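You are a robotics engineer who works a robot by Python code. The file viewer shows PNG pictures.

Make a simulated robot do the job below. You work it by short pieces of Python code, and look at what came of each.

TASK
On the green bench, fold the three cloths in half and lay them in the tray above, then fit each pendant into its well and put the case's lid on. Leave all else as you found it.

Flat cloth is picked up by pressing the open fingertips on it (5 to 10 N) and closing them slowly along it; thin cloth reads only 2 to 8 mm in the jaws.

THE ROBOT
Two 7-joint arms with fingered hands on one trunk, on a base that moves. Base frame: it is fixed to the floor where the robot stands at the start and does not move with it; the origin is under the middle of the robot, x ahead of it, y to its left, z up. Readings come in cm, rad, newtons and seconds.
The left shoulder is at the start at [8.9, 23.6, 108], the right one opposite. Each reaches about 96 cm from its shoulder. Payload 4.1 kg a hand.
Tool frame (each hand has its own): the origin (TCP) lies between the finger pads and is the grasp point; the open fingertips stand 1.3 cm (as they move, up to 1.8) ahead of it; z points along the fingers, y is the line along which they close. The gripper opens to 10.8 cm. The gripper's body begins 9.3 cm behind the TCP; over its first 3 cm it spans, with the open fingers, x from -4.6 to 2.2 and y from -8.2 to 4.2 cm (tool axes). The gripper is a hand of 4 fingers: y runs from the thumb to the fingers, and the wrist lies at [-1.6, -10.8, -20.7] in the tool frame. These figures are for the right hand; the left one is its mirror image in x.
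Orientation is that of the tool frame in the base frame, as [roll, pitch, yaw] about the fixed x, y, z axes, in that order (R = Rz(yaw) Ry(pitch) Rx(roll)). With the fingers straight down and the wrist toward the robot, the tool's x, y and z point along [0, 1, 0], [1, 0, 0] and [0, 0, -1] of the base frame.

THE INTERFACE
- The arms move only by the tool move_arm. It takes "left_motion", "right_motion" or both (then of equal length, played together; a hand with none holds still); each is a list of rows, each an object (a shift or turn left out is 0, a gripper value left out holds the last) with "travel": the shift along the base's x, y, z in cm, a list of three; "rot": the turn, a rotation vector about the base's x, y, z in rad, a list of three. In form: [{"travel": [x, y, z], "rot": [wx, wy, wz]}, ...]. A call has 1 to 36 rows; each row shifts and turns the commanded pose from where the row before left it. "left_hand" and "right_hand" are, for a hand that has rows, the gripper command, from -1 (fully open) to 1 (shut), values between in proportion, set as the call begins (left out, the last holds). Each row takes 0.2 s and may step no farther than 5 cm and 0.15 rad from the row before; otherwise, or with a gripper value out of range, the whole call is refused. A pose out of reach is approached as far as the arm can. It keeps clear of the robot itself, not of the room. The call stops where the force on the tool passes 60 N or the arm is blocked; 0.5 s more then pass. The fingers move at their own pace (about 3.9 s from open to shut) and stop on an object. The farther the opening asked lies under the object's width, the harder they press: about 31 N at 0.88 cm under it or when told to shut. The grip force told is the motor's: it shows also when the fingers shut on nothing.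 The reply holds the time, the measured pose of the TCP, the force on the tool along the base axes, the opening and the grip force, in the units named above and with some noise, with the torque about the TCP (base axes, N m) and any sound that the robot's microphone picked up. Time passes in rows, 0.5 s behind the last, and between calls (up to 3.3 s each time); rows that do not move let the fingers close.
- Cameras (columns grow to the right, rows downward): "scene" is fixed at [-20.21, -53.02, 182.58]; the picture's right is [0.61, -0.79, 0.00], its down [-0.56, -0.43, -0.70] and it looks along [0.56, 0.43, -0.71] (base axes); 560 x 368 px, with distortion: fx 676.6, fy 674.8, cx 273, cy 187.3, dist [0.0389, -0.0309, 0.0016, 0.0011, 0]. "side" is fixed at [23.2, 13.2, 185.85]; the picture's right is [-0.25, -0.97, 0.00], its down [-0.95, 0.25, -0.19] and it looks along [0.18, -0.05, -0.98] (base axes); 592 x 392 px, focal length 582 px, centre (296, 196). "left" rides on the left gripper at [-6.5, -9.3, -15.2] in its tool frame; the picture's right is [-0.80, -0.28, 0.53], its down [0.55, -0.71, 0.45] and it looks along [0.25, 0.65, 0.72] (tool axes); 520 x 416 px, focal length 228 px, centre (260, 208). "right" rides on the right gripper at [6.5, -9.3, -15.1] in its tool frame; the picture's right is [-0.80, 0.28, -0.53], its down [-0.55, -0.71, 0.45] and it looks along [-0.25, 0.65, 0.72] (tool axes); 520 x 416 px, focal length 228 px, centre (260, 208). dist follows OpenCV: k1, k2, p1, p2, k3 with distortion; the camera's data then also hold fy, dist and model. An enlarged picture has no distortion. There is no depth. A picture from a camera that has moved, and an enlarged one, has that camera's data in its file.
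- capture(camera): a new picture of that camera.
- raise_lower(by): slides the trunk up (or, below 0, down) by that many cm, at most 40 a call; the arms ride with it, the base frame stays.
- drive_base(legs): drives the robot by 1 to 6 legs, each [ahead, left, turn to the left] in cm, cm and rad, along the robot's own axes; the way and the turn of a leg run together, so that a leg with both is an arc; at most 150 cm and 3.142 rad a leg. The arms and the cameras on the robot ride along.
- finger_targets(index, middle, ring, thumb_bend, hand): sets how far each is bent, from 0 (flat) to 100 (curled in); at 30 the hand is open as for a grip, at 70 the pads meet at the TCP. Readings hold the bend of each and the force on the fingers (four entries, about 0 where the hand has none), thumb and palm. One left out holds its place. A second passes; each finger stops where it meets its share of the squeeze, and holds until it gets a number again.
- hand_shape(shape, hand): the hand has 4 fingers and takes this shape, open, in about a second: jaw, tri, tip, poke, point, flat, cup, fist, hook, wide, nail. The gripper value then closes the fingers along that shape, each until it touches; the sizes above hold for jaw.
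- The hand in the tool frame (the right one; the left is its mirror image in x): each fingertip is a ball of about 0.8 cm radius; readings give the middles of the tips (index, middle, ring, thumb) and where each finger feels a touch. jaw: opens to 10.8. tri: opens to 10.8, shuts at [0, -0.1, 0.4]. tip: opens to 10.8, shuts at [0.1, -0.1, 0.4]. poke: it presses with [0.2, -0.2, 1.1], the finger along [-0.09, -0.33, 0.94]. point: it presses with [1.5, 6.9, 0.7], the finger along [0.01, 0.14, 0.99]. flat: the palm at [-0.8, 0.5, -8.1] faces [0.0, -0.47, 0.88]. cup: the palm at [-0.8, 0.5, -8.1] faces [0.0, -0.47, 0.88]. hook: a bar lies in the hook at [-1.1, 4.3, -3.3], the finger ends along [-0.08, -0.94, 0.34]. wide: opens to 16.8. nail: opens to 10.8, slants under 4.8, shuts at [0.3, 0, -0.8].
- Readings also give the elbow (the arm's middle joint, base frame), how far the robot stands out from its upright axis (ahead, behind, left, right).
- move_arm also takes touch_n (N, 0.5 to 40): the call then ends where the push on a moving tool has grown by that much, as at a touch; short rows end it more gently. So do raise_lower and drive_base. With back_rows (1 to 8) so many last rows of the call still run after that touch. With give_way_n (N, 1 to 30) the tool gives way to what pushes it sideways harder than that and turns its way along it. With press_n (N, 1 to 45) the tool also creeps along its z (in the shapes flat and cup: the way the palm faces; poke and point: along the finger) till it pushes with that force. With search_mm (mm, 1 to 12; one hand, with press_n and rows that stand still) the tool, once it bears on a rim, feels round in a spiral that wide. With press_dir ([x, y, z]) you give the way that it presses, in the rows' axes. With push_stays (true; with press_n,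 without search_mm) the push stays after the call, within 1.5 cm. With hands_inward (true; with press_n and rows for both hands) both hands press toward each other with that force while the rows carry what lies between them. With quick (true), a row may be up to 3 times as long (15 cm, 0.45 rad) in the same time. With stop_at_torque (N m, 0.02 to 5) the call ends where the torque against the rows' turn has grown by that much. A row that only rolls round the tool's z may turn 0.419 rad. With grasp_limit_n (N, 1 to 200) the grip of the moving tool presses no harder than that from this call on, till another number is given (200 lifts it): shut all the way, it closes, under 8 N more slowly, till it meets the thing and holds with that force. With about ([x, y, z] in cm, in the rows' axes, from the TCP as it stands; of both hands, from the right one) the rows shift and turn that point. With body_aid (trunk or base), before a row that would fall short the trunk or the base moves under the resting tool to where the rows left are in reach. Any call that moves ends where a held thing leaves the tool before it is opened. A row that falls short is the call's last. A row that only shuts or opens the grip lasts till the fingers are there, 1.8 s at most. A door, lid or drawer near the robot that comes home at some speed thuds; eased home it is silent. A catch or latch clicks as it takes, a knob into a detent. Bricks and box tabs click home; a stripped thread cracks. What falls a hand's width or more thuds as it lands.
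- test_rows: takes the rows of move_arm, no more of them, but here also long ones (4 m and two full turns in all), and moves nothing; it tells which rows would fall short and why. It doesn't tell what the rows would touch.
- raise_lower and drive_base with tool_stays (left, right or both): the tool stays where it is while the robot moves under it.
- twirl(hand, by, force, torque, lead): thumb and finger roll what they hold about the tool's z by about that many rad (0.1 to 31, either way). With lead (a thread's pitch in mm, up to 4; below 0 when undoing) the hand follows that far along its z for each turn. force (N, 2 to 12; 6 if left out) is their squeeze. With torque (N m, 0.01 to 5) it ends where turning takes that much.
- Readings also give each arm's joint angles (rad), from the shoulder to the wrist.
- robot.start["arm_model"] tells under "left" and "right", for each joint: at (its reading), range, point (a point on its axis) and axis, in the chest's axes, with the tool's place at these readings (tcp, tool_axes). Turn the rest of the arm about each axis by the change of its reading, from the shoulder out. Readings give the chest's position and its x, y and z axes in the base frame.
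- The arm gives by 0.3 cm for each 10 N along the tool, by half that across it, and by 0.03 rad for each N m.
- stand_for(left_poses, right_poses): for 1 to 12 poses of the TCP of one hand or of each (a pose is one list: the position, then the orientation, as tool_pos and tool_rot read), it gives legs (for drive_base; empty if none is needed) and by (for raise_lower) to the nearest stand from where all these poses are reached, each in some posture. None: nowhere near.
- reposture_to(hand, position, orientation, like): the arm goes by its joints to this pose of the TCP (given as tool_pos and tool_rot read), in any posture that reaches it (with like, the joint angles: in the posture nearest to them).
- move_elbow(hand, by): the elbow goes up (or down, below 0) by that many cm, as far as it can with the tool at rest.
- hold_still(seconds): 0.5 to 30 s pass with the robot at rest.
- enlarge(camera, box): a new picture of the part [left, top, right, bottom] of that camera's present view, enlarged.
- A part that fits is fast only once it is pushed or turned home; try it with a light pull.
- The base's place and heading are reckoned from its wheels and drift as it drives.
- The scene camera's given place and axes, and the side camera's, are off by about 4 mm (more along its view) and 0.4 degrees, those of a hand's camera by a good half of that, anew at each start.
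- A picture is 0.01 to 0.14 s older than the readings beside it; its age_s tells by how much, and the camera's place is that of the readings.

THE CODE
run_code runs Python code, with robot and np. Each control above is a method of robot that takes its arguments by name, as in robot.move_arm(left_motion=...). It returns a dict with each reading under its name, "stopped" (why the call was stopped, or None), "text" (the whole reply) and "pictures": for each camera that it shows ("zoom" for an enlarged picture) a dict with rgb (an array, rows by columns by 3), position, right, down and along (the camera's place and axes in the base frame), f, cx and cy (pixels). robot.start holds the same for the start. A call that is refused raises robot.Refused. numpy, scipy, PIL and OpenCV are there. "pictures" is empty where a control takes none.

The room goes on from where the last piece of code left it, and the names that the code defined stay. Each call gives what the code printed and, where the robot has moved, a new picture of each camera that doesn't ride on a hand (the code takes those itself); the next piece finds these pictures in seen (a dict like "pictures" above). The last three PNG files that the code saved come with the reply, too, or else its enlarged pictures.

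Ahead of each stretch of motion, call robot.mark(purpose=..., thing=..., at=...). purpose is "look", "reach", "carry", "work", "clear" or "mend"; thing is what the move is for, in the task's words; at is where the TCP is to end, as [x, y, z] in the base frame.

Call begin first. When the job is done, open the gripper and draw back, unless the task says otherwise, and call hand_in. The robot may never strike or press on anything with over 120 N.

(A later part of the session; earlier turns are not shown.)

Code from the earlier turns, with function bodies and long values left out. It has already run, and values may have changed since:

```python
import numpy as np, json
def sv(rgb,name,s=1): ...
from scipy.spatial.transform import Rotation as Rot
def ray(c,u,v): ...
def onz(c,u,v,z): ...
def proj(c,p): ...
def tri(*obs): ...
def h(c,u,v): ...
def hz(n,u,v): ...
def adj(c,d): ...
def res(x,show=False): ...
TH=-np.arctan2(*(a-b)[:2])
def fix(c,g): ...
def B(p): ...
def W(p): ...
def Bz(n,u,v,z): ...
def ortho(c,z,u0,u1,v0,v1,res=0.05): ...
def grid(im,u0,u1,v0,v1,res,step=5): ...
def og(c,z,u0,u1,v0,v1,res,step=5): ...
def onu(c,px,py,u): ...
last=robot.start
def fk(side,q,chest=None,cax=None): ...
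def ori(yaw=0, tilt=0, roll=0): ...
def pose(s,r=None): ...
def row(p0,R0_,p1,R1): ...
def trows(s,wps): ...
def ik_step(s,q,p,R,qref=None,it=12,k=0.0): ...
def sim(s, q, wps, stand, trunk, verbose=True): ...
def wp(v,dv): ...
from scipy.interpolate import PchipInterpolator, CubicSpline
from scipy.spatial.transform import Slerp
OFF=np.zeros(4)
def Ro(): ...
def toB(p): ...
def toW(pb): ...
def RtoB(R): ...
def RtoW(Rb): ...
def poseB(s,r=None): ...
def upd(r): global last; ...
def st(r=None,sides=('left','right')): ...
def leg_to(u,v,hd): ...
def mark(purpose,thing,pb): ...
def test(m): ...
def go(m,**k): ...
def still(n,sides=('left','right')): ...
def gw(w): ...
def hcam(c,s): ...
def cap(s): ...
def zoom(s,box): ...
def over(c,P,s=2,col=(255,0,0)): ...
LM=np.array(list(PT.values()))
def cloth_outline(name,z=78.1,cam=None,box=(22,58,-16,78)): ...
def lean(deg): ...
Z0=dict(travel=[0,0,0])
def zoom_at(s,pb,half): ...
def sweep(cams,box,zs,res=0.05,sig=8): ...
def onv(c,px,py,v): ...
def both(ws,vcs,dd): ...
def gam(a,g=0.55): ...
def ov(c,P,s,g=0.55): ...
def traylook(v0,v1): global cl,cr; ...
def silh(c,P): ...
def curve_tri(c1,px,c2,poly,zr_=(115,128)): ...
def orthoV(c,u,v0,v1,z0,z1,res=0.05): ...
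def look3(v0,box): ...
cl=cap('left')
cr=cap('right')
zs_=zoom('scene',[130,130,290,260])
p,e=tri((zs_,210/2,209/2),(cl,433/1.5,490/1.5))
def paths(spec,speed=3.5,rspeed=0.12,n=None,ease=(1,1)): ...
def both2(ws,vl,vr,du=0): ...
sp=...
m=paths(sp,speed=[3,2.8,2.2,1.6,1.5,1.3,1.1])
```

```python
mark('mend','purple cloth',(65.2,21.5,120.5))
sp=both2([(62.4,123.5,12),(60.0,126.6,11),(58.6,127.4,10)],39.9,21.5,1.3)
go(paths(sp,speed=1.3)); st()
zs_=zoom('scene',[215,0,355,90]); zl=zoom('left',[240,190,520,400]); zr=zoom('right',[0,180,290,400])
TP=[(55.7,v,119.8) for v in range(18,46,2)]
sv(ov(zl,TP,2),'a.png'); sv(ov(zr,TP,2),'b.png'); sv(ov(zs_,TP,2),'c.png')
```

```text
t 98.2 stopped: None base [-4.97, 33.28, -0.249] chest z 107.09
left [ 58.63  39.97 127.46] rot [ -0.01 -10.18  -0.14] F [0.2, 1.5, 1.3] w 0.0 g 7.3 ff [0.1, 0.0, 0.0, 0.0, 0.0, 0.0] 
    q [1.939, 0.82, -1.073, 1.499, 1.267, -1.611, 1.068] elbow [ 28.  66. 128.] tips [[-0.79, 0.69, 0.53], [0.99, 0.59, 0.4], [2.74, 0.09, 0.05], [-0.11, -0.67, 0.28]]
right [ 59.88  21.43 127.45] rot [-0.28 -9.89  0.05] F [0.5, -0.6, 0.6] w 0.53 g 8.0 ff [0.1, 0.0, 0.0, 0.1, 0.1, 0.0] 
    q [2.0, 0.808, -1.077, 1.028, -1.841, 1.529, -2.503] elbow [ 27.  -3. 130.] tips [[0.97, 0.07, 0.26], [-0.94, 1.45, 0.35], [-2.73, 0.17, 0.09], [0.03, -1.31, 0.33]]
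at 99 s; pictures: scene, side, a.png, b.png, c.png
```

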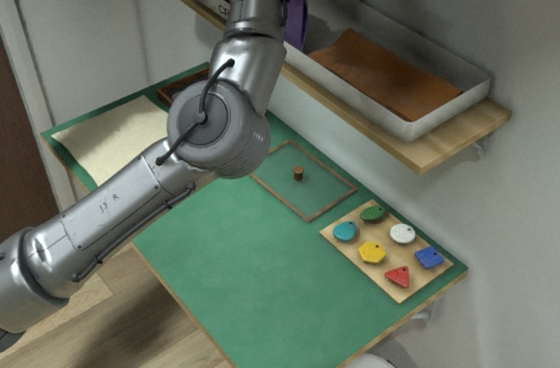

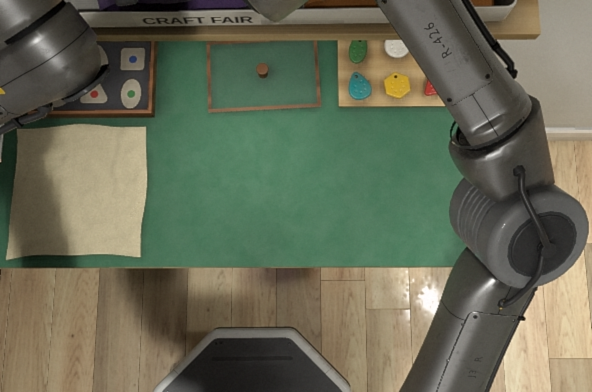

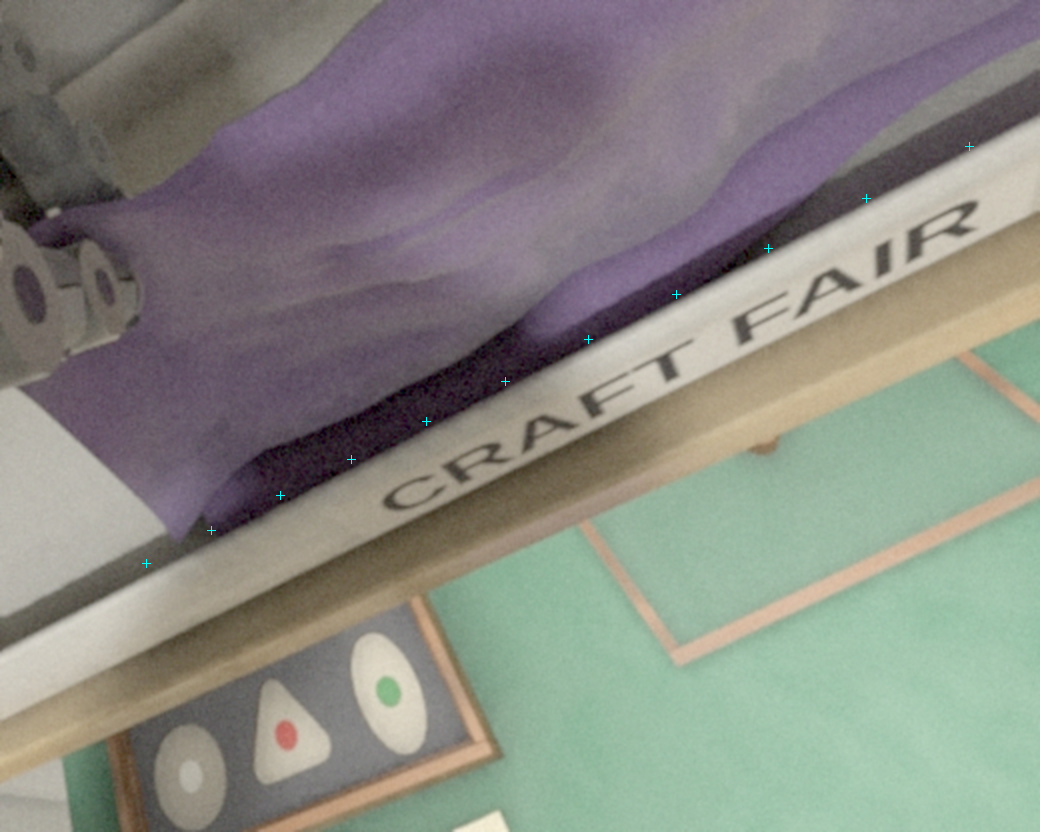

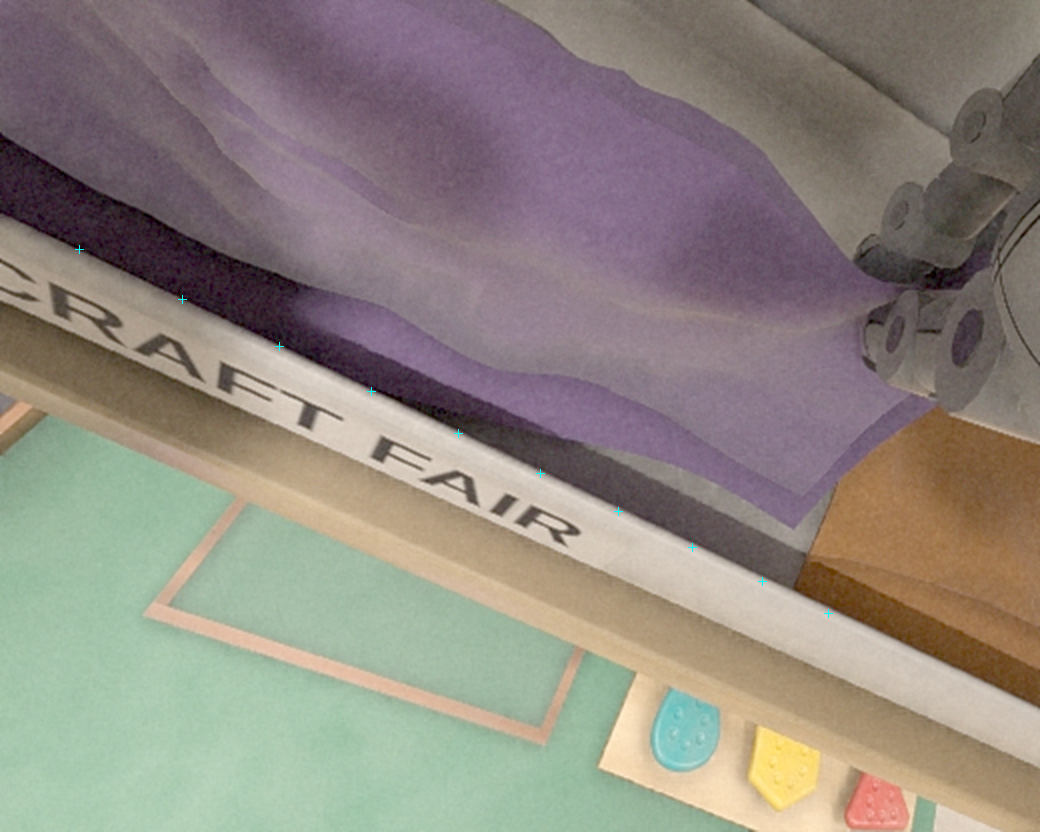

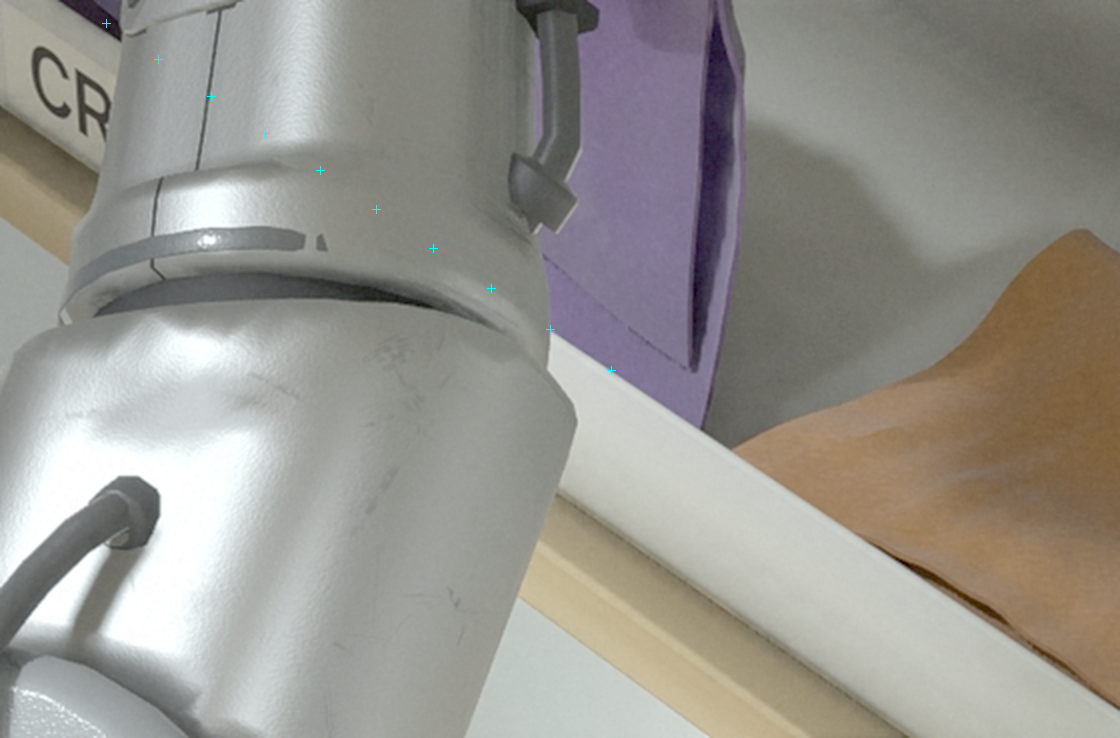

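```python
mark('carry','purple cloth',(65.7,21.5,120.5))
sp=dict(left=[((u,39.9,z),ori(0,t)) for u,z,t in [(58.9,126.7,10),(60.2,125.6,11),(62.1,123.4,12),(64.3,120.5,12)]],
        right=[((u,21.5,z),ori(0,t)) for u,z,t in [(60.6,126.8,10),(61.8,125.6,11),(63.6,123.4,12),(65.7,120.5,12)]])
go(paths(sp,speed=1.0)); st()
traylook(14,48); sv(gam(zoom('scene',[230,0,400,110])['rgb'],.6),'c.png',2)
```

```text
t 101.3 stopped: None base [-4.97, 33.28, -0.249] chest z 107.09
left [ 64.28  39.89 120.44] rot [ -0.19 -11.89  -0.18] F [-0.6, 1.9, 0.9] w 0.0 g 7.3 ff [0.0, 0.0, 0.0, 0.0, 0.0, 0.0] 
    q [1.813, 0.782, -1.115, 1.473, 1.136, -1.475, 1.073] elbow [ 30.  66. 124.] tips [[-0.79, 0.69, 0.53], [0.99, 0.59, 0.4], [2.74, 0.09, 0.05], [-0.11, -0.67, 0.28]]
right [ 65.7   21.56 120.51] rot [  0.25 -12.18  -0.4 ] F [-0.8, -0.4, 1.5] w 0.53 g 7.4 ff [0.0, 0.1, 0.1, 0.1, 0.0, 0.1] 
    q [1.89, 0.771, -1.11, 1.012, -1.909, 1.368, -2.478] elbow [ 29.  -2. 126.] tips [[0.97, 0.07, 0.26], [-0.94, 1.45, 0.35], [-2.73, 0.17, 0.09], [0.03, -1.31, 0.33]]
at 101 s; pictures: scene, side, a.png, b.png, c.png
```

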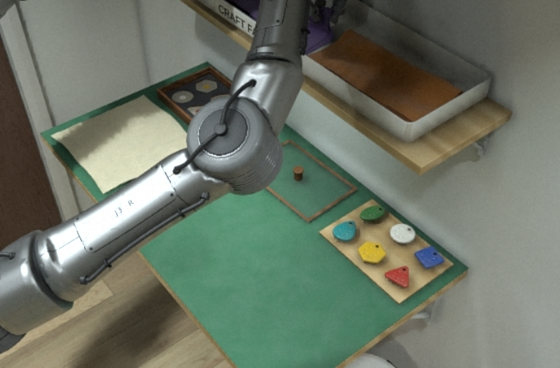

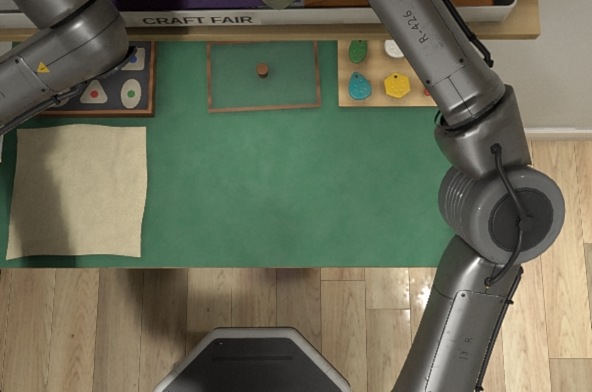

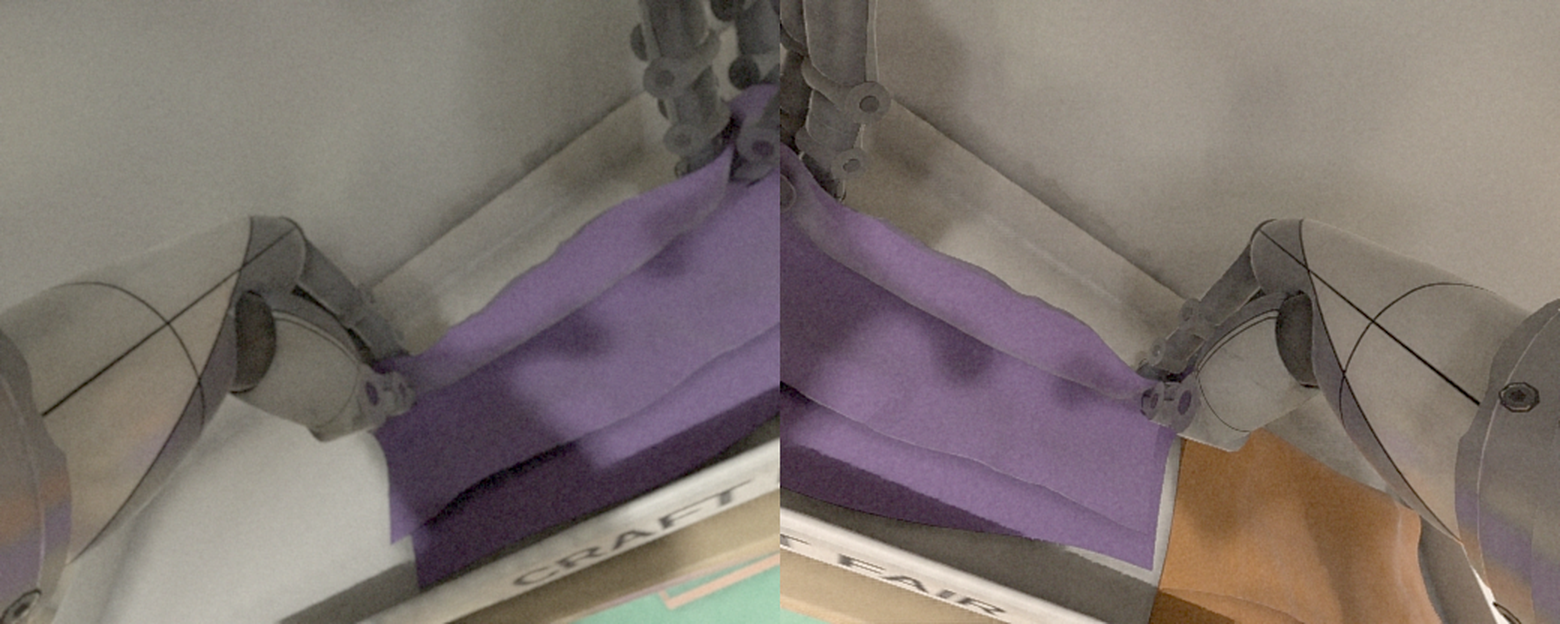

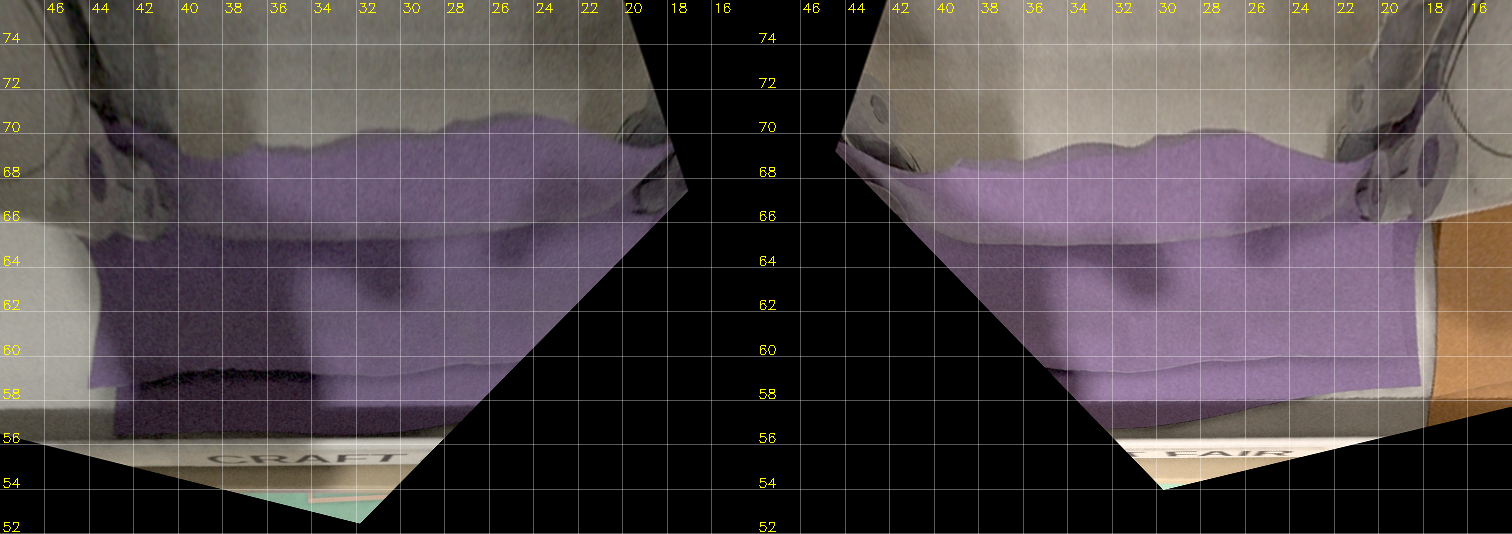

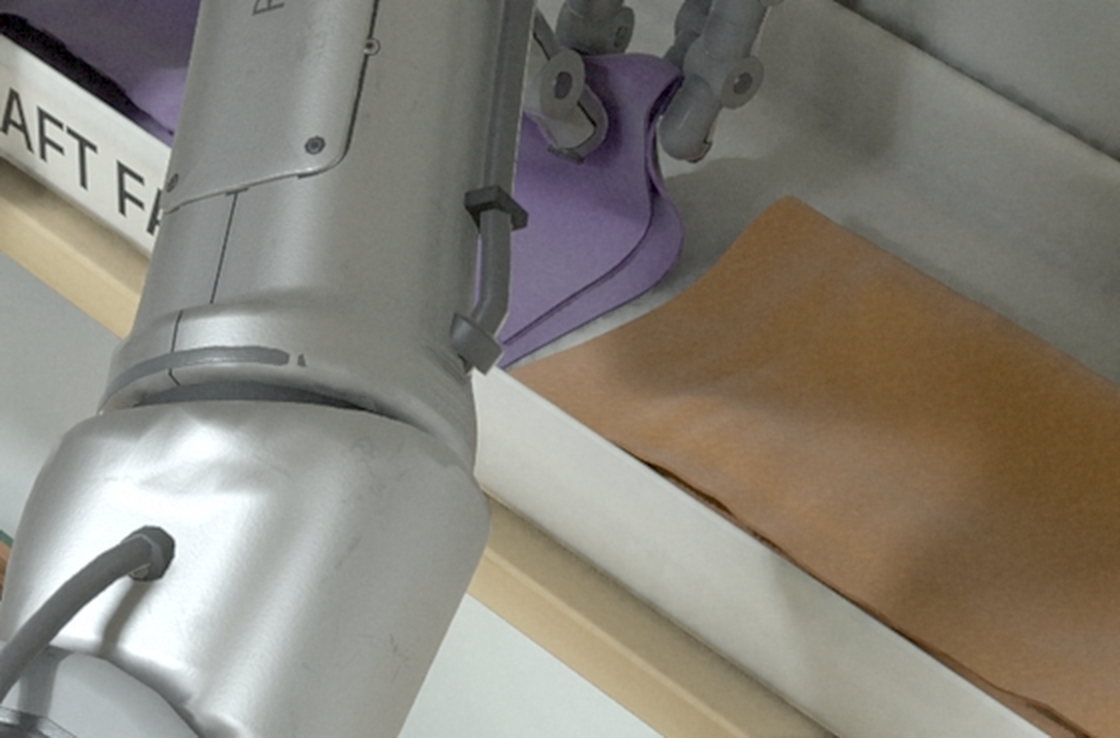

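```python
mark('clear','purple cloth',(64.5,21.5,127.5))
sp=dict(left=[((66.4,39.9,119.8),ori(0,12))],right=[((67.9,21.5,119.8),ori(0,12))]); m=paths(sp,n=5,ease=(0,0))
for k in m: m[k]=[Z0]+m[k]
up=[dict(travel=[float(a) for a in RtoW(np.eye(3))@t]) for t in ([0,0,1.2],[-0.3,0,2.3],[-1.2,0,2.4],[-1.5,0,1.5])]
for k in m: m[k]=m[k]+[Z0]+up
go(m,left_hand=gw(3),right_hand=gw(3)); st()
traylook(14,48); sv(gam(zoom('scene',[0,0,200,300])['rgb'],.6),'c.png',2)
Sc=cap('scene')
for p in [(100,228),(85,238),(40,262),(10,278)]: print('floor',p,B(onz(Sc,*p,0)))
for p in [(0,25),(20,10),(38,85),(0,100)]: print('wall',p,onv(Sc,*p,112.5))
```

```text
t 104.8 stopped: None base [-4.97, 33.28, -0.249] chest z 107.07
left [ 63.37  39.88 127.3 ] rot [  0.15 -12.18   0.3 ] F [-0.5, -0.6, 3.2] w 2.91 g 0.1 ff [0.0, 0.0, 0.1, 0.0, 0.0, 0.0] 
    q [1.929, 0.747, -1.096, 1.33, 1.197, -1.531, 0.983] elbow [ 29.  63. 127.] tips [[-0.78, 2.14, 0.46], [0.94, 2.34, 0.46], [2.72, 2.3, -0.04], [0.05, -2.39, 0.33]]
right [ 64.9   21.48 127.18] rot [ -0.1  -11.89   0.16] F [0.3, 1.0, -1.1] w 3.06 g 0.0 ff [0.0, 0.0, 0.0, 0.0, 0.0, 0.1] 
    q [1.995, 0.728, -1.093, 0.834, -1.869, 1.426, -2.609] elbow [ 28.   0. 129.] tips [[0.77, 2.34, 0.38], [-0.94, 2.36, 0.43], [-2.89, 2.31, 0.1], [-0.16, -2.42, 0.35]]
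floor (100, 228) [ 45.3 110.4  -0. ]
floor (85, 238) [ 38.88 109.43   0.  ]
floor (40, 262) [ 21.8  109.13  -0.  ]
floor (10, 278) [ 11.04 108.94   0.  ]
wall (0, 25) [ 34.53 112.5   86.35]
wall (20, 10) [ 40.7  112.5   88.58]
wall (38, 85) [ 39.47 112.5   64.67]
wall (0, 100) [ 28.06 112.5   64.62]
at 105 s; pictures: scene, side, a.png, b.png, c.png
```

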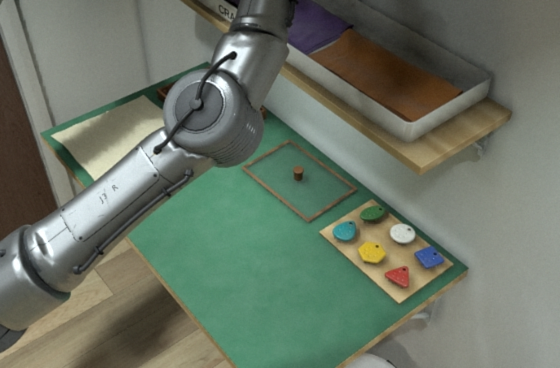

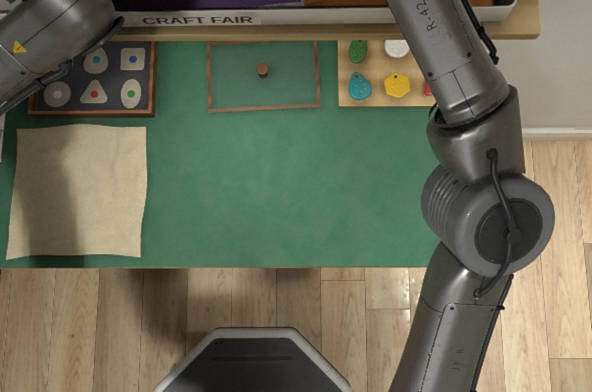

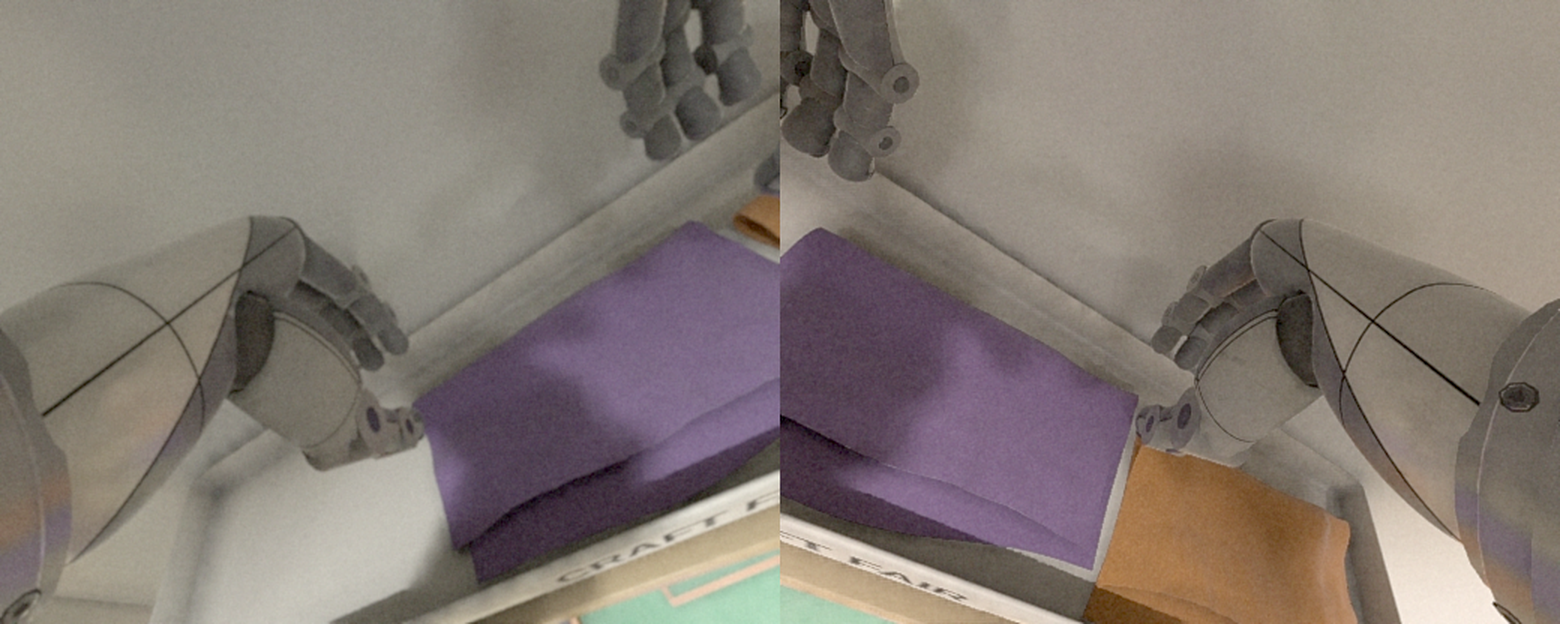

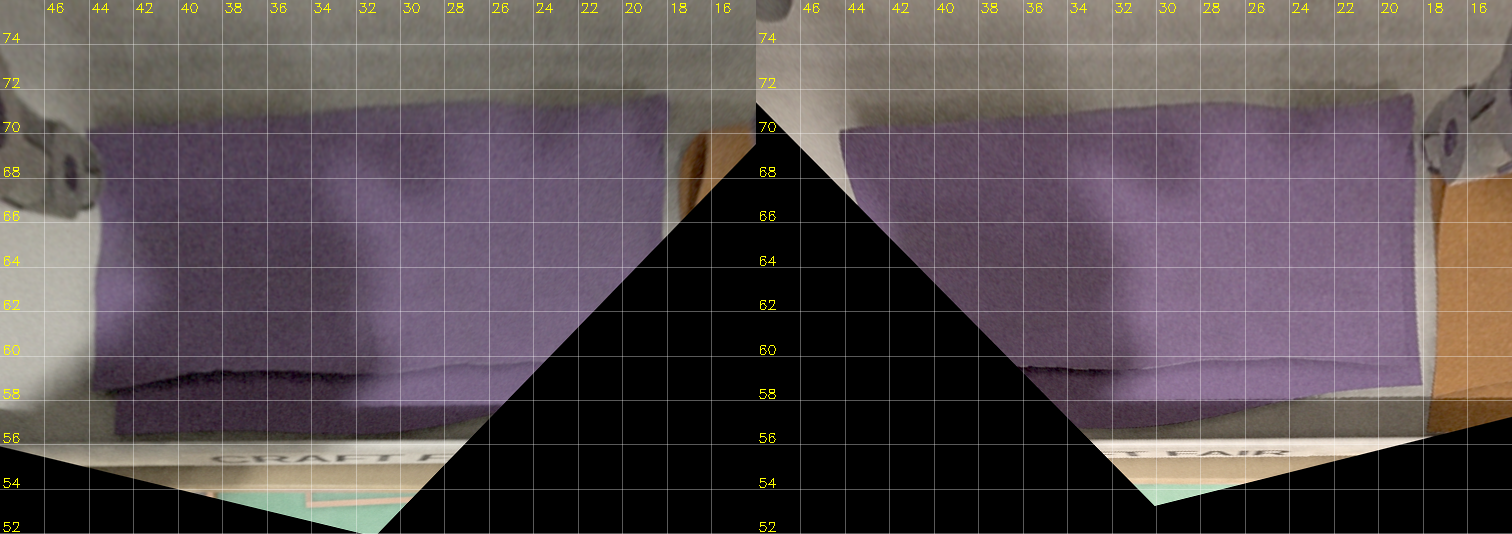

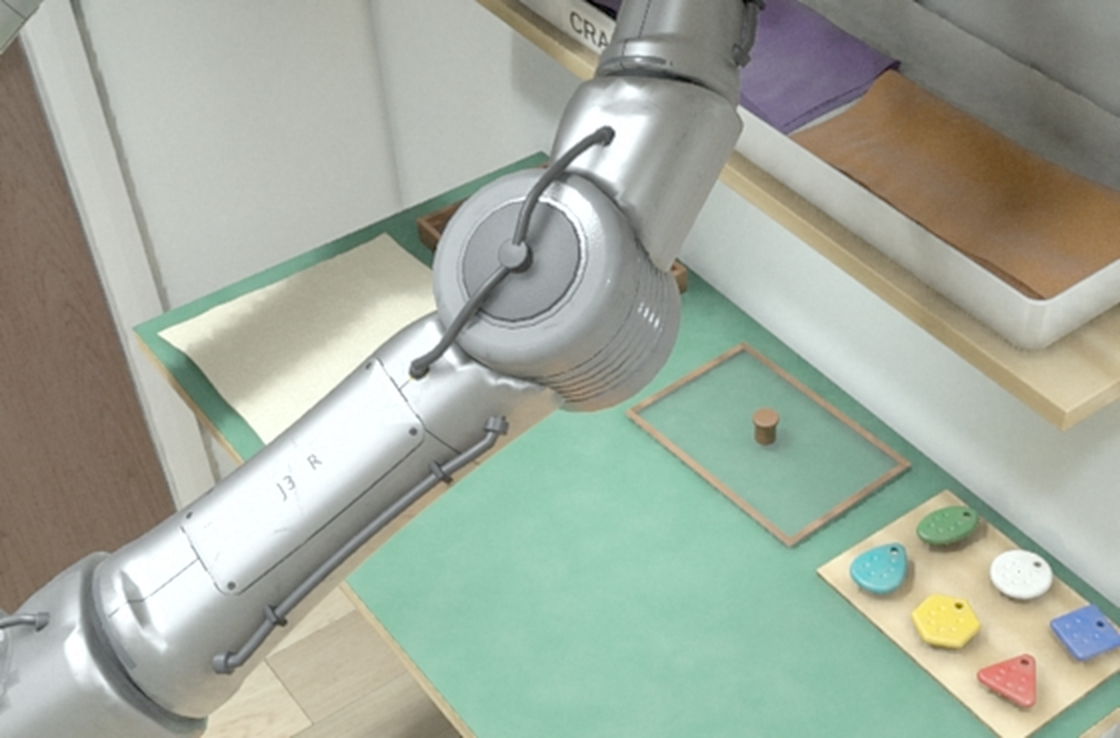

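```python
cloth_outline('beige',cam=fix(seen['side'],'side'))
cl=cap('left'); print('tray far left floor corner',B(onz(cl,205/1.5,492/1.5,116.3)),'rim',B(onz(cl,188/1.5,482/1.5,119.8)))
sv(gam(og(cl,116.3,50,80,38,80,0.05,2),.6),'a.png')
def wb(v0,v,vt): return [((55,v0,127.3),ori(0,7)),((46,v0,124.5),ori(0,3)),((43.3,v0,115),ori(0,1)),((41.3,v0,84),ori(0,1))]
def wc(v,vt): return [((41.3,v,79.3),ori()),((42,v,93),ori()),((43.5,v-1,110),ori()),((46.5,vt,124),ori(0,4)),((51.5,vt,128.8),ori(0,8)),((67.5,vt,120),ori(0,12))]
for st_ in ((-9,32,12),(-10,34,10)):
    print(st_)
    for s,v0,dv in(('left',40,9.2),('right',21.5,-9.2)):
        q=sim(s,last[s+'_joint angles'],wb(v0,0,0),(-13,31,0),0,False)
        sim(s,q,wc(60.4+dv,56.5+dv),st_,0)
```

```text
v 66.3 far 52.85 near 43.10 mid 47.98
v 64.6 far 53.85 near 35.35 mid 44.60
v 62.8 far 54.20 near 31.20 mid 42.70
v 61.0 far 54.50 near 29.15 mid 41.83
v 59.2 far 54.45 near 29.05 mid 41.75
v 57.5 far 54.35 near 29.10 mid 41.73
v 55.6 far 54.15 near 29.15 mid 41.65
v 53.9 far 53.95 near 29.15 mid 41.55
v 52.1 far 53.95 near 29.00 mid 41.48
v 50.3 far 53.90 near 28.80 mid 41.35
v 48.5 far 53.95 near 28.60 mid 41.27
u 30 v 61.40 47.90 mid 54.65
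u 35 v 64.50 47.90 mid 56.20
u 41.2 v 66.00 47.30 mid 56.65
u 47 v 67.05 47.55 mid 57.30
u 52 v 66.90 47.95 mid 57.42
tray far left floor corner [ 74.72  74.46 116.3 ] rim [ 74.04  72.45 119.8 ]
(-9, 32, 12)
l [41.3 69.6 79.3] err 0.0 margin 0.21 j4 [ 1.09  1.38 -1.46  2.31  0.62 -0.94  1.33] elbow [  6.  94. 109.]
l [42.  69.6 93. ] err 0.0 margin 0.15 j4 [ 1.39  1.48 -1.37  2.36  1.06 -1.04  1.17] elbow [  5.  93. 116.]
l [ 43.5  68.6 110. ] err 0.0 margin 0.34 j4 [ 1.72  1.45 -1.22  2.18  1.53 -1.27  0.97] elbow [  6.  91. 123.]
l [ 46.5  65.7 124. ] err 0.0 margin 0.55 j6 [ 1.94  1.29 -1.15  1.88  1.64 -1.45  0.89] elbow [ 11.  87. 128.]
l [ 51.5  65.7 128.8] err 0.0 margin 0.56 j6 [ 1.99  1.17 -1.16  1.66  1.59 -1.45  0.79] elbow [ 14.  84. 129.]
l [ 67.5  65.7 120. ] err 0.0 margin 0.84 j6 [ 1.83  0.91 -1.25  1.31  1.39 -1.17  0.67] elbow [ 23.  79. 124.]
r [41.3 51.2 79.3] err 0.0 margin 0.30 j6 [ 1.47  0.36 -1.33  1.75 -2.27  1.71 -1.29] elbow [ 42.  19. 106.]
r [42.  51.2 93. ] err 0.0 margin 0.23 j6 [ 1.68  0.45 -1.21  1.74 -2.04  1.77 -1.38] elbow [ 42.  18. 115.]
r [ 43.5  50.2 110. ] err 0.0 margin 0.22 j6 [ 1.97  0.57 -1.17  1.55 -1.77  1.79 -1.59] elbow [ 39.  16. 127.]
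r [ 46.5  47.3 124. ] err 0.0 margin 0.21 j6 [ 2.18  0.67 -1.21  1.31 -1.68  1.79 -1.87] elbow [ 34.  14. 135.]
r [ 51.5  47.3 128.8] err 0.0 margin 0.28 j6 [ 2.23  0.64 -1.26  1.1  -1.73  1.73 -2.05] elbow [ 33.  15. 136.]
r [ 67.5  47.3 120. ] err 0.0 margin 0.58 j6 [ 2.04  0.55 -1.33  0.85 -1.89  1.43 -2.21] elbow [ 37.  17. 129.]
(-10, 34, 10)
l [41.3 69.6 79.3] err 0.0 margin 0.19 j4 [ 1.08  1.37 -1.46  2.32  0.61 -0.98  1.38] elbow [  8.  95. 108.]
l [42.  69.6 93. ] err 0.0 margin 0.14 j4 [ 1.38  1.48 -1.36  2.38  1.05 -1.08  1.22] elbow [  6.  95. 116.]
l [ 43.5  68.6 110. ] err 0.0 margin 0.32 j4 [ 1.72  1.45 -1.21  2.19  1.52 -1.3   1.02] elbow [  7.  92. 123.]
l [ 46.5  65.7 124. ] err 0.0 margin 0.53 j6 [ 1.94  1.29 -1.14  1.89  1.63 -1.48  0.93] elbow [ 12.  88. 128.]
l [ 51.5  65.7 128.8] err 0.0 margin 0.54 j6 [ 1.98  1.17 -1.15  1.67  1.57 -1.47  0.83] elbow [ 15.  85. 129.]
l [ 67.5  65.7 120. ] err 0.0 margin 0.82 j6 [ 1.83  0.91 -1.25  1.31  1.36 -1.19  0.7 ] elbow [ 24.  80. 124.]
r [41.3 51.2 79.3] err 0.0 margin 0.33 j6 [ 1.47  0.38 -1.34  1.76 -2.28  1.68 -1.32] elbow [ 41.  19. 106.]
r [42.  51.2 93. ] err 0.0 margin 0.25 j6 [ 1.67  0.46 -1.2   1.74 -2.05  1.76 -1.42] elbow [ 41.  18. 115.]
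r [ 43.5  50.2 110. ] err 0.0 margin 0.22 j6 [ 1.94  0.58 -1.14  1.56 -1.79  1.78 -1.63] elbow [ 38.  16. 126.]
r [ 46.5  47.3 124. ] err 0.0 margin 0.22 j6 [ 2.16  0.67 -1.18  1.31 -1.7   1.79 -1.91] elbow [ 33.  14. 134.]
r [ 51.5  47.3 128.8] err 0.0 margin 0.28 j6 [ 2.21  0.64 -1.22  1.1  -1.76  1.72 -2.09] elbow [ 32.  16. 135.]
r [ 67.5  47.3 120. ] err 0.0 margin 0.59 j6 [ 2.03  0.53 -1.29  0.81 -1.91  1.41 -2.26] elbow [ 36.  18. 129.]
at 105 s; pictures: a.png
```

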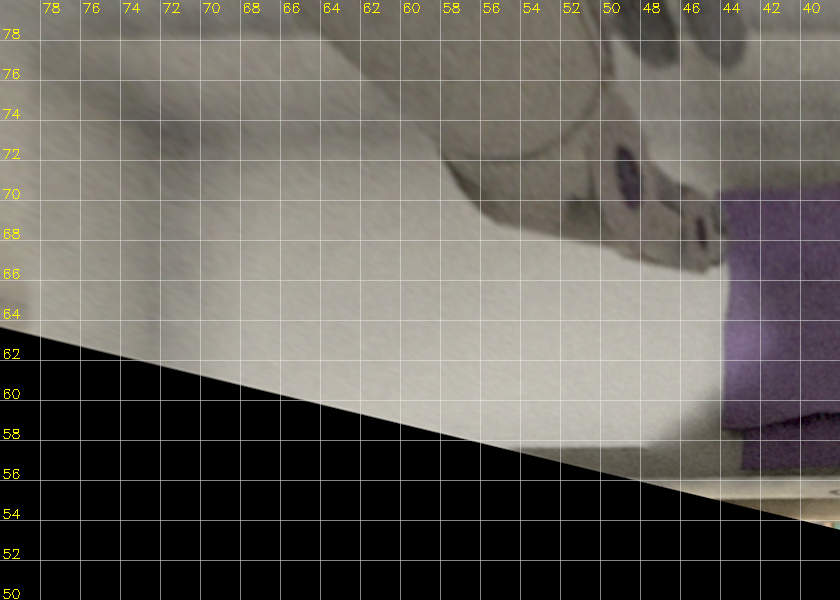

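```python
def baseB():
    x,y,th=last['robot x, y, heading']; p=toB([x,y,0]); return p[0],p[1],np.degrees(th-TH+OFF[3])
def predrive(p,R,stand):
    b=baseB(); M=Rot.from_euler('z',b[2]-stand[2],degrees=True).as_matrix()
    return M@(np.array(p,float)-[stand[0],stand[1],0])+[b[0],b[1],0],M@R
ST=(-9,32,12); print(baseB())
hl=predrive((41.3,69.6,84),ori(0,.6),ST); hr=predrive((41.3,51.2,84),ori(0,.6),ST); print(hl[0],hr[0])
sp=dict(left=[((55,41,127),ori(0,7)),((46,44.5,124.5),ori(-2,3)),((43.5,49,114),ori(-5,1)),((43.5,54,98),ori(-9,.6)),hl],
        right=[((55.5,22.4,127),ori(0,7)),((45.5,25.9,124.5),ori(-2,3)),((42,30.5,114),ori(-5,1)),((40.7,35.7,98),ori(-9,.6)),hr])
m=paths(sp,speed=3.8); t=test(m)
if 'every row' in t:
    mark('reach','beige cloth',(41.3,51.2,79.3))
    go(m,left_hand=gw(9.6),right_hand=gw(9.6)); st(); print(last['stands out'])
```

```text
(np.float64(-13.115520711920789), np.float64(31.35083851796523), np.float64(-0.09701098290786987))
[43.95 57.57 84.  ] [40.09 39.58 84.  ]
rows 18 every row is in reach
t 109.6 stopped: None base [-4.97, 33.28, -0.249] chest z 107.01
left [44.04 57.58 84.01] rot [ -0.34  -0.46 -12.35] F [-0.2, -1.5, 2.3] w 9.67 g 0.1 ff [0.0, 0.0, 0.1, 0.0, 0.1, 0.0] 
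    q [0.96, 1.384, -1.138, 2.353, 0.792, -1.075, 1.183] elbow [ 13.  89. 107.] tips [[-0.77, 5.62, 0.52], [1.05, 5.6, 0.35], [2.8, 5.61, 0.0], [0.73, -5.56, 0.33]]
right [40.1  39.63 84.07] rot [ -0.06  -0.6  -12.12] F [0.1, -0.7, -0.1] w 9.49 g 0.1 ff [0.0, 0.0, 0.1, 0.0, 0.0, 0.0] 
    q [1.644, 0.398, -1.391, 1.765, -2.121, 1.658, -1.234] elbow [ 34.   8. 113.] tips [[0.75, 5.54, 0.44], [-0.9, 5.52, 0.36], [-2.77, 5.58, -0.06], [-0.7, -5.61, 0.24]]
[65.0, 29.0, 65.0, 31.0]
at 110 s; pictures: scene, side
```

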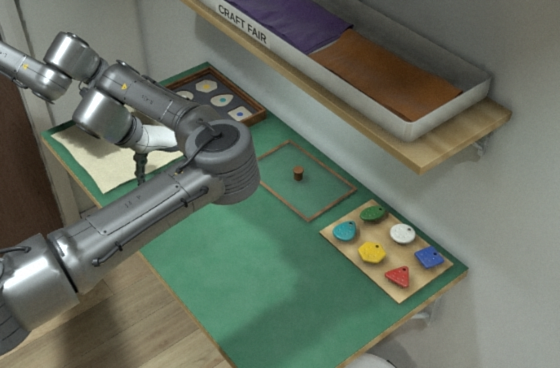

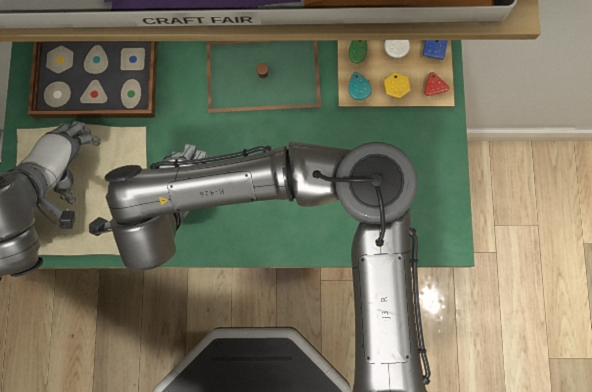

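```python
upd(robot.drive_base(legs=[leg_to(*ST)])); st(); print(baseB(),last['stands out'])
cl=cap('left'); cr=cap('right')
sv(np.hstack([over(cl,LM),over(cr,LM)]),'a.png',0.75)
a=og(cl,78.1,24,60,44,78,0.06,2); b=og(cr,78.1,24,60,44,78,0.06,2); sv(np.hstack([a,b]),'b.png')
sv(np.hstack([og(fix(robot.start['pictures']['side'],'side'),78.1,24,60,44,78,0.06,2),og(cap('side'),78.1,24,60,44,78,0.06,2)]),'c.png')
```

```text
t 111.1 stopped: None base [-0.92, 32.73, -0.038] chest z 107.01
left [41.49 69.54 83.92] rot [-0.29 -0.49 -0.43] F [1.2, -1.1, 0.8] w 9.67 g 0.0 ff [0.0, 0.1, 0.0, 0.0, 0.0, 0.0] 
    q [0.96, 1.384, -1.14, 2.353, 0.791, -1.075, 1.183] elbow [  5.  94. 107.] tips [[-0.77, 5.62, 0.52], [1.05, 5.6, 0.35], [2.8, 5.61, 0.0], [0.73, -5.56, 0.33]]
right [41.36 51.13 84.04] rot [-0.   -0.61 -0.14] F [-0.8, -0.2, -0.1] w 9.49 g 0.1 ff [0.0, 0.0, 0.0, 0.0, 0.0, 0.0] 
    q [1.644, 0.398, -1.391, 1.765, -2.119, 1.658, -1.234] elbow [ 42.  19. 113.] tips [[0.75, 5.54, 0.44], [-0.9, 5.52, 0.36], [-2.77, 5.58, -0.06], [-0.7, -5.61, 0.24]]
(np.float64(-9.054104633044277), np.float64(31.80898634808488), np.float64(11.9923984943525)) [65.0, 29.0, 65.0, 31.0]
at 111 s; pictures: scene, side, a.png, b.png, c.png
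```

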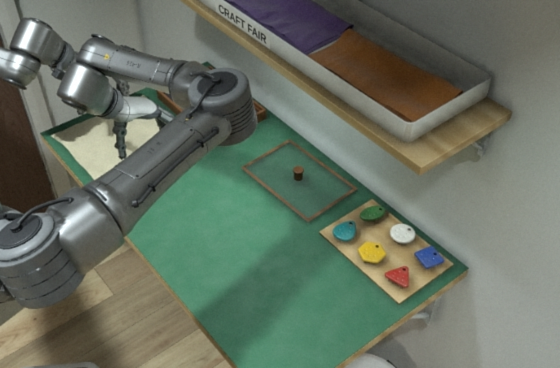

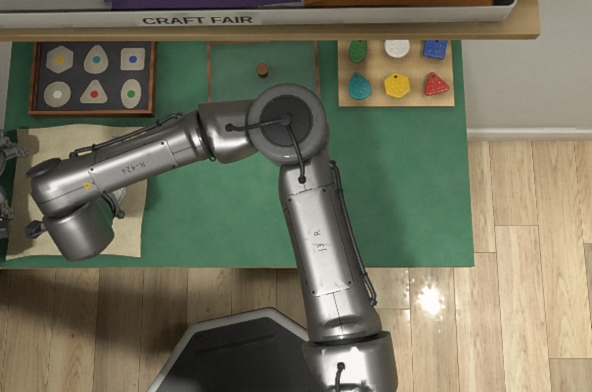

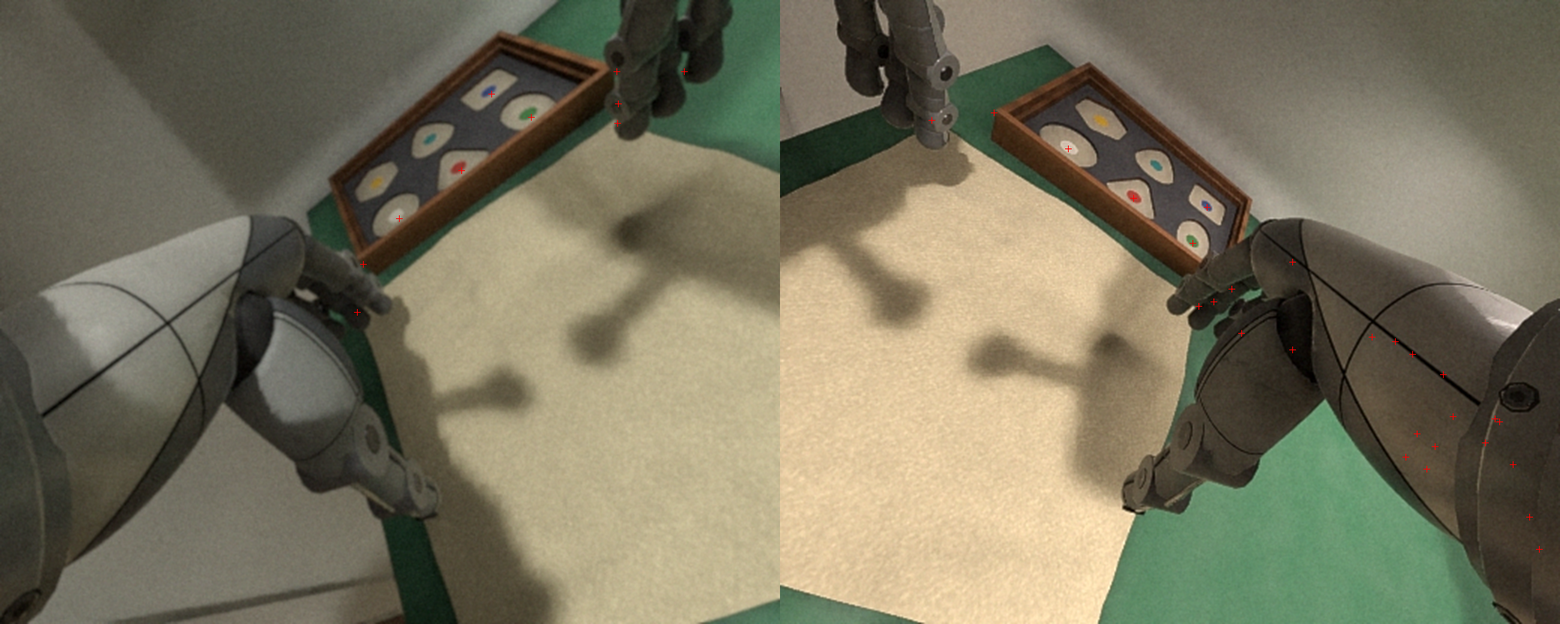

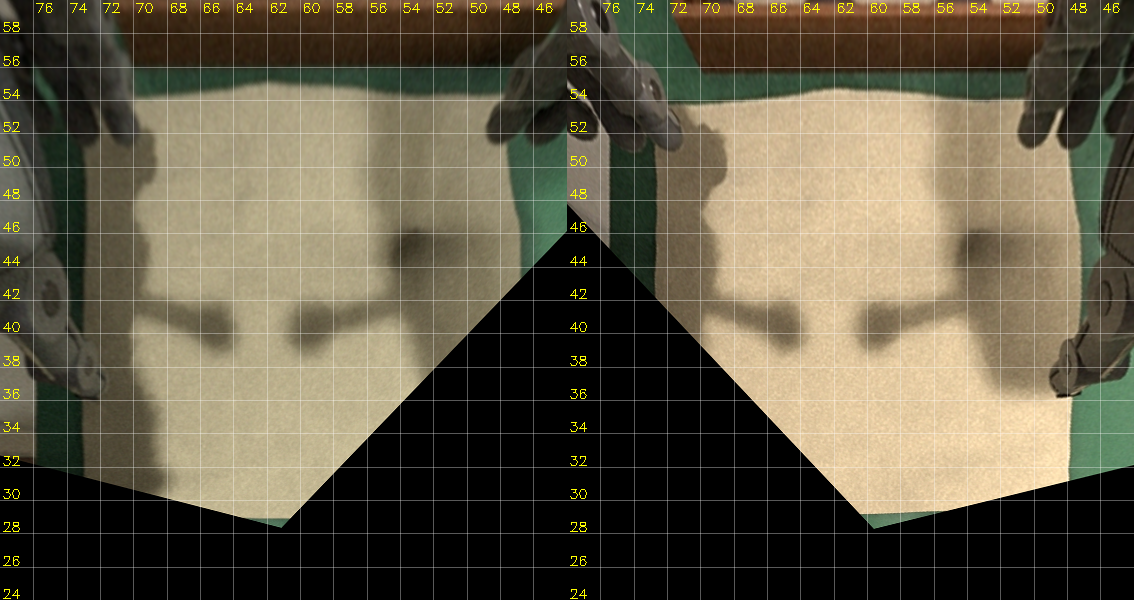

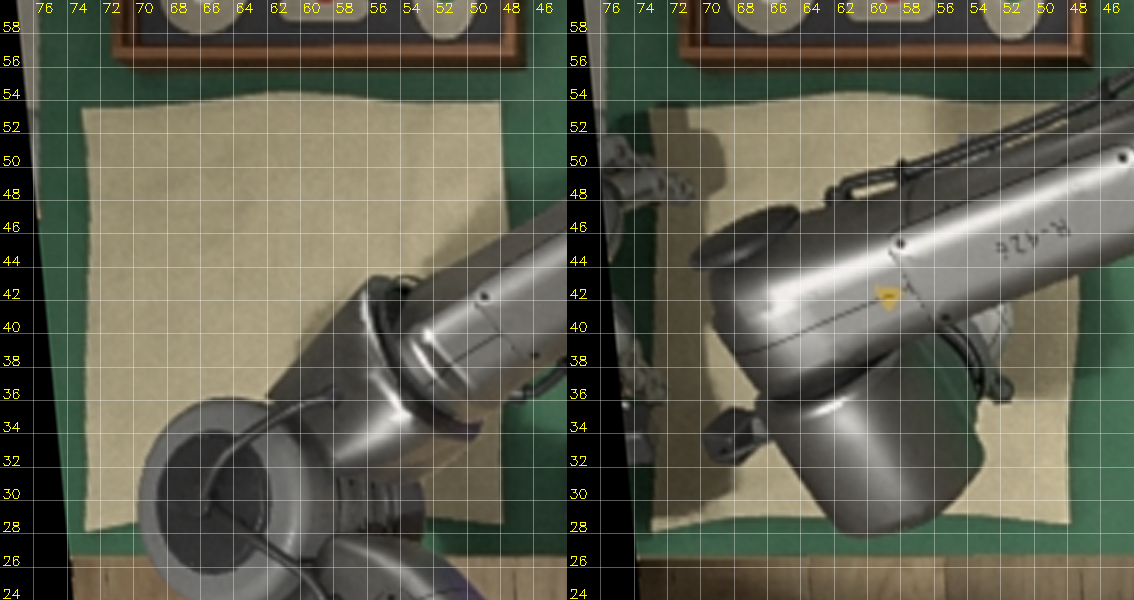

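```python
O=ori(-0.5,0.5)
m=paths(dict(left=[((41.45,69.25,79.55),O)],right=[((41.7,51.05,79.55),O)]),n=4)
go(m)
mark('work','beige cloth',(41.7,51.05,79.2))
go(still(4),press_n=9,push_stays=True); st()
for s in('left','right'): print(s,B(last[s+'_wrist_force']),B(last[s+'_wrist_torque'])*100)
go(still(21),left_hand=1,right_hand=1,press_n=9,grasp_limit_n=7.5); st()
look3(60.5,[0,105,190,275])
cl=cap('left'); cr=cap('right'); a=og(cl,78.1,24,60,44,78,0.06,2); b=og(cr,78.1,24,60,44,78,0.06,2); sv(np.hstack([a,b]),'c.png')
```

```text
t 113.5 stopped: None base [-0.91, 32.73, -0.038] chest z 107.04
left [41.4  69.17 79.24] rot [-0.   -0.78 -0.43] F [-0.1, -1.1, 7.1] w 9.64 g 0.0 ff [0.0, 0.1, 0.1, 0.1, 0.0, 0.0] 
    q [0.862, 1.321, -1.168, 2.313, 0.644, -1.051, 1.211] elbow [  5.  93. 104.] tips [[-0.77, 5.62, 0.52], [1.05, 5.6, 0.35], [2.8, 5.61, 0.0], [0.73, -5.56, 0.33]]
right [41.66 51.02 79.18] rot [-0.12 -1.01 -0.66] F [-1.0, 0.4, 8.1] w 9.44 g 0.0 ff [0.1, 0.1, 0.0, 0.1, 0.0, 0.0] 
    q [1.585, 0.361, -1.457, 1.735, -2.196, 1.618, -1.197] elbow [ 42.  20. 110.] tips [[0.75, 5.54, 0.44], [-0.99, 5.44, 0.41], [-2.77, 5.58, -0.06], [-0.71, -5.58, 0.26]]
left [ 0.17 -1.09  7.1 ] [17.72 -4.81 31.  ]
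right [-1.07  0.14  8.1 ] [ -6.46 -39.79   4.  ]
t 121.6 stopped: None base [-0.91, 32.73, -0.038] chest z 107.02
left [41.5  69.16 79.23] rot [ 0.11 -0.78 -0.43] F [2.3, 0.2, 9.2] w 1.87 g 7.7 ff [0.1, 0.0, 0.1, 0.0, 0.0, 0.0] 
    q [0.862, 1.319, -1.168, 2.309, 0.646, -1.051, 1.208] elbow [  5.  94. 104.] tips [[-0.89, 0.72, 0.35], [1.05, 2.25, 0.43], [2.74, 1.16, -0.06], [-0.06, -0.96, 0.03]]
right [41.56 50.98 79.26] rot [-0.12 -0.32 -0.54] F [-4.3, -1.1, 8.1] w 2.47 g 7.8 ff [0.0, 0.0, 0.0, 0.0, 0.0, 0.1] 
    q [1.585, 0.365, -1.454, 1.733, -2.183, 1.611, -1.206] elbow [ 42.  20. 110.] tips [[0.85, 0.97, 0.33], [-1.04, 2.22, 0.36], [-2.75, 1.45, 0.02], [-0.14, -2.34, 0.31]]
at 123 s; pictures: scene, side, a.png, b.png, c.png
```

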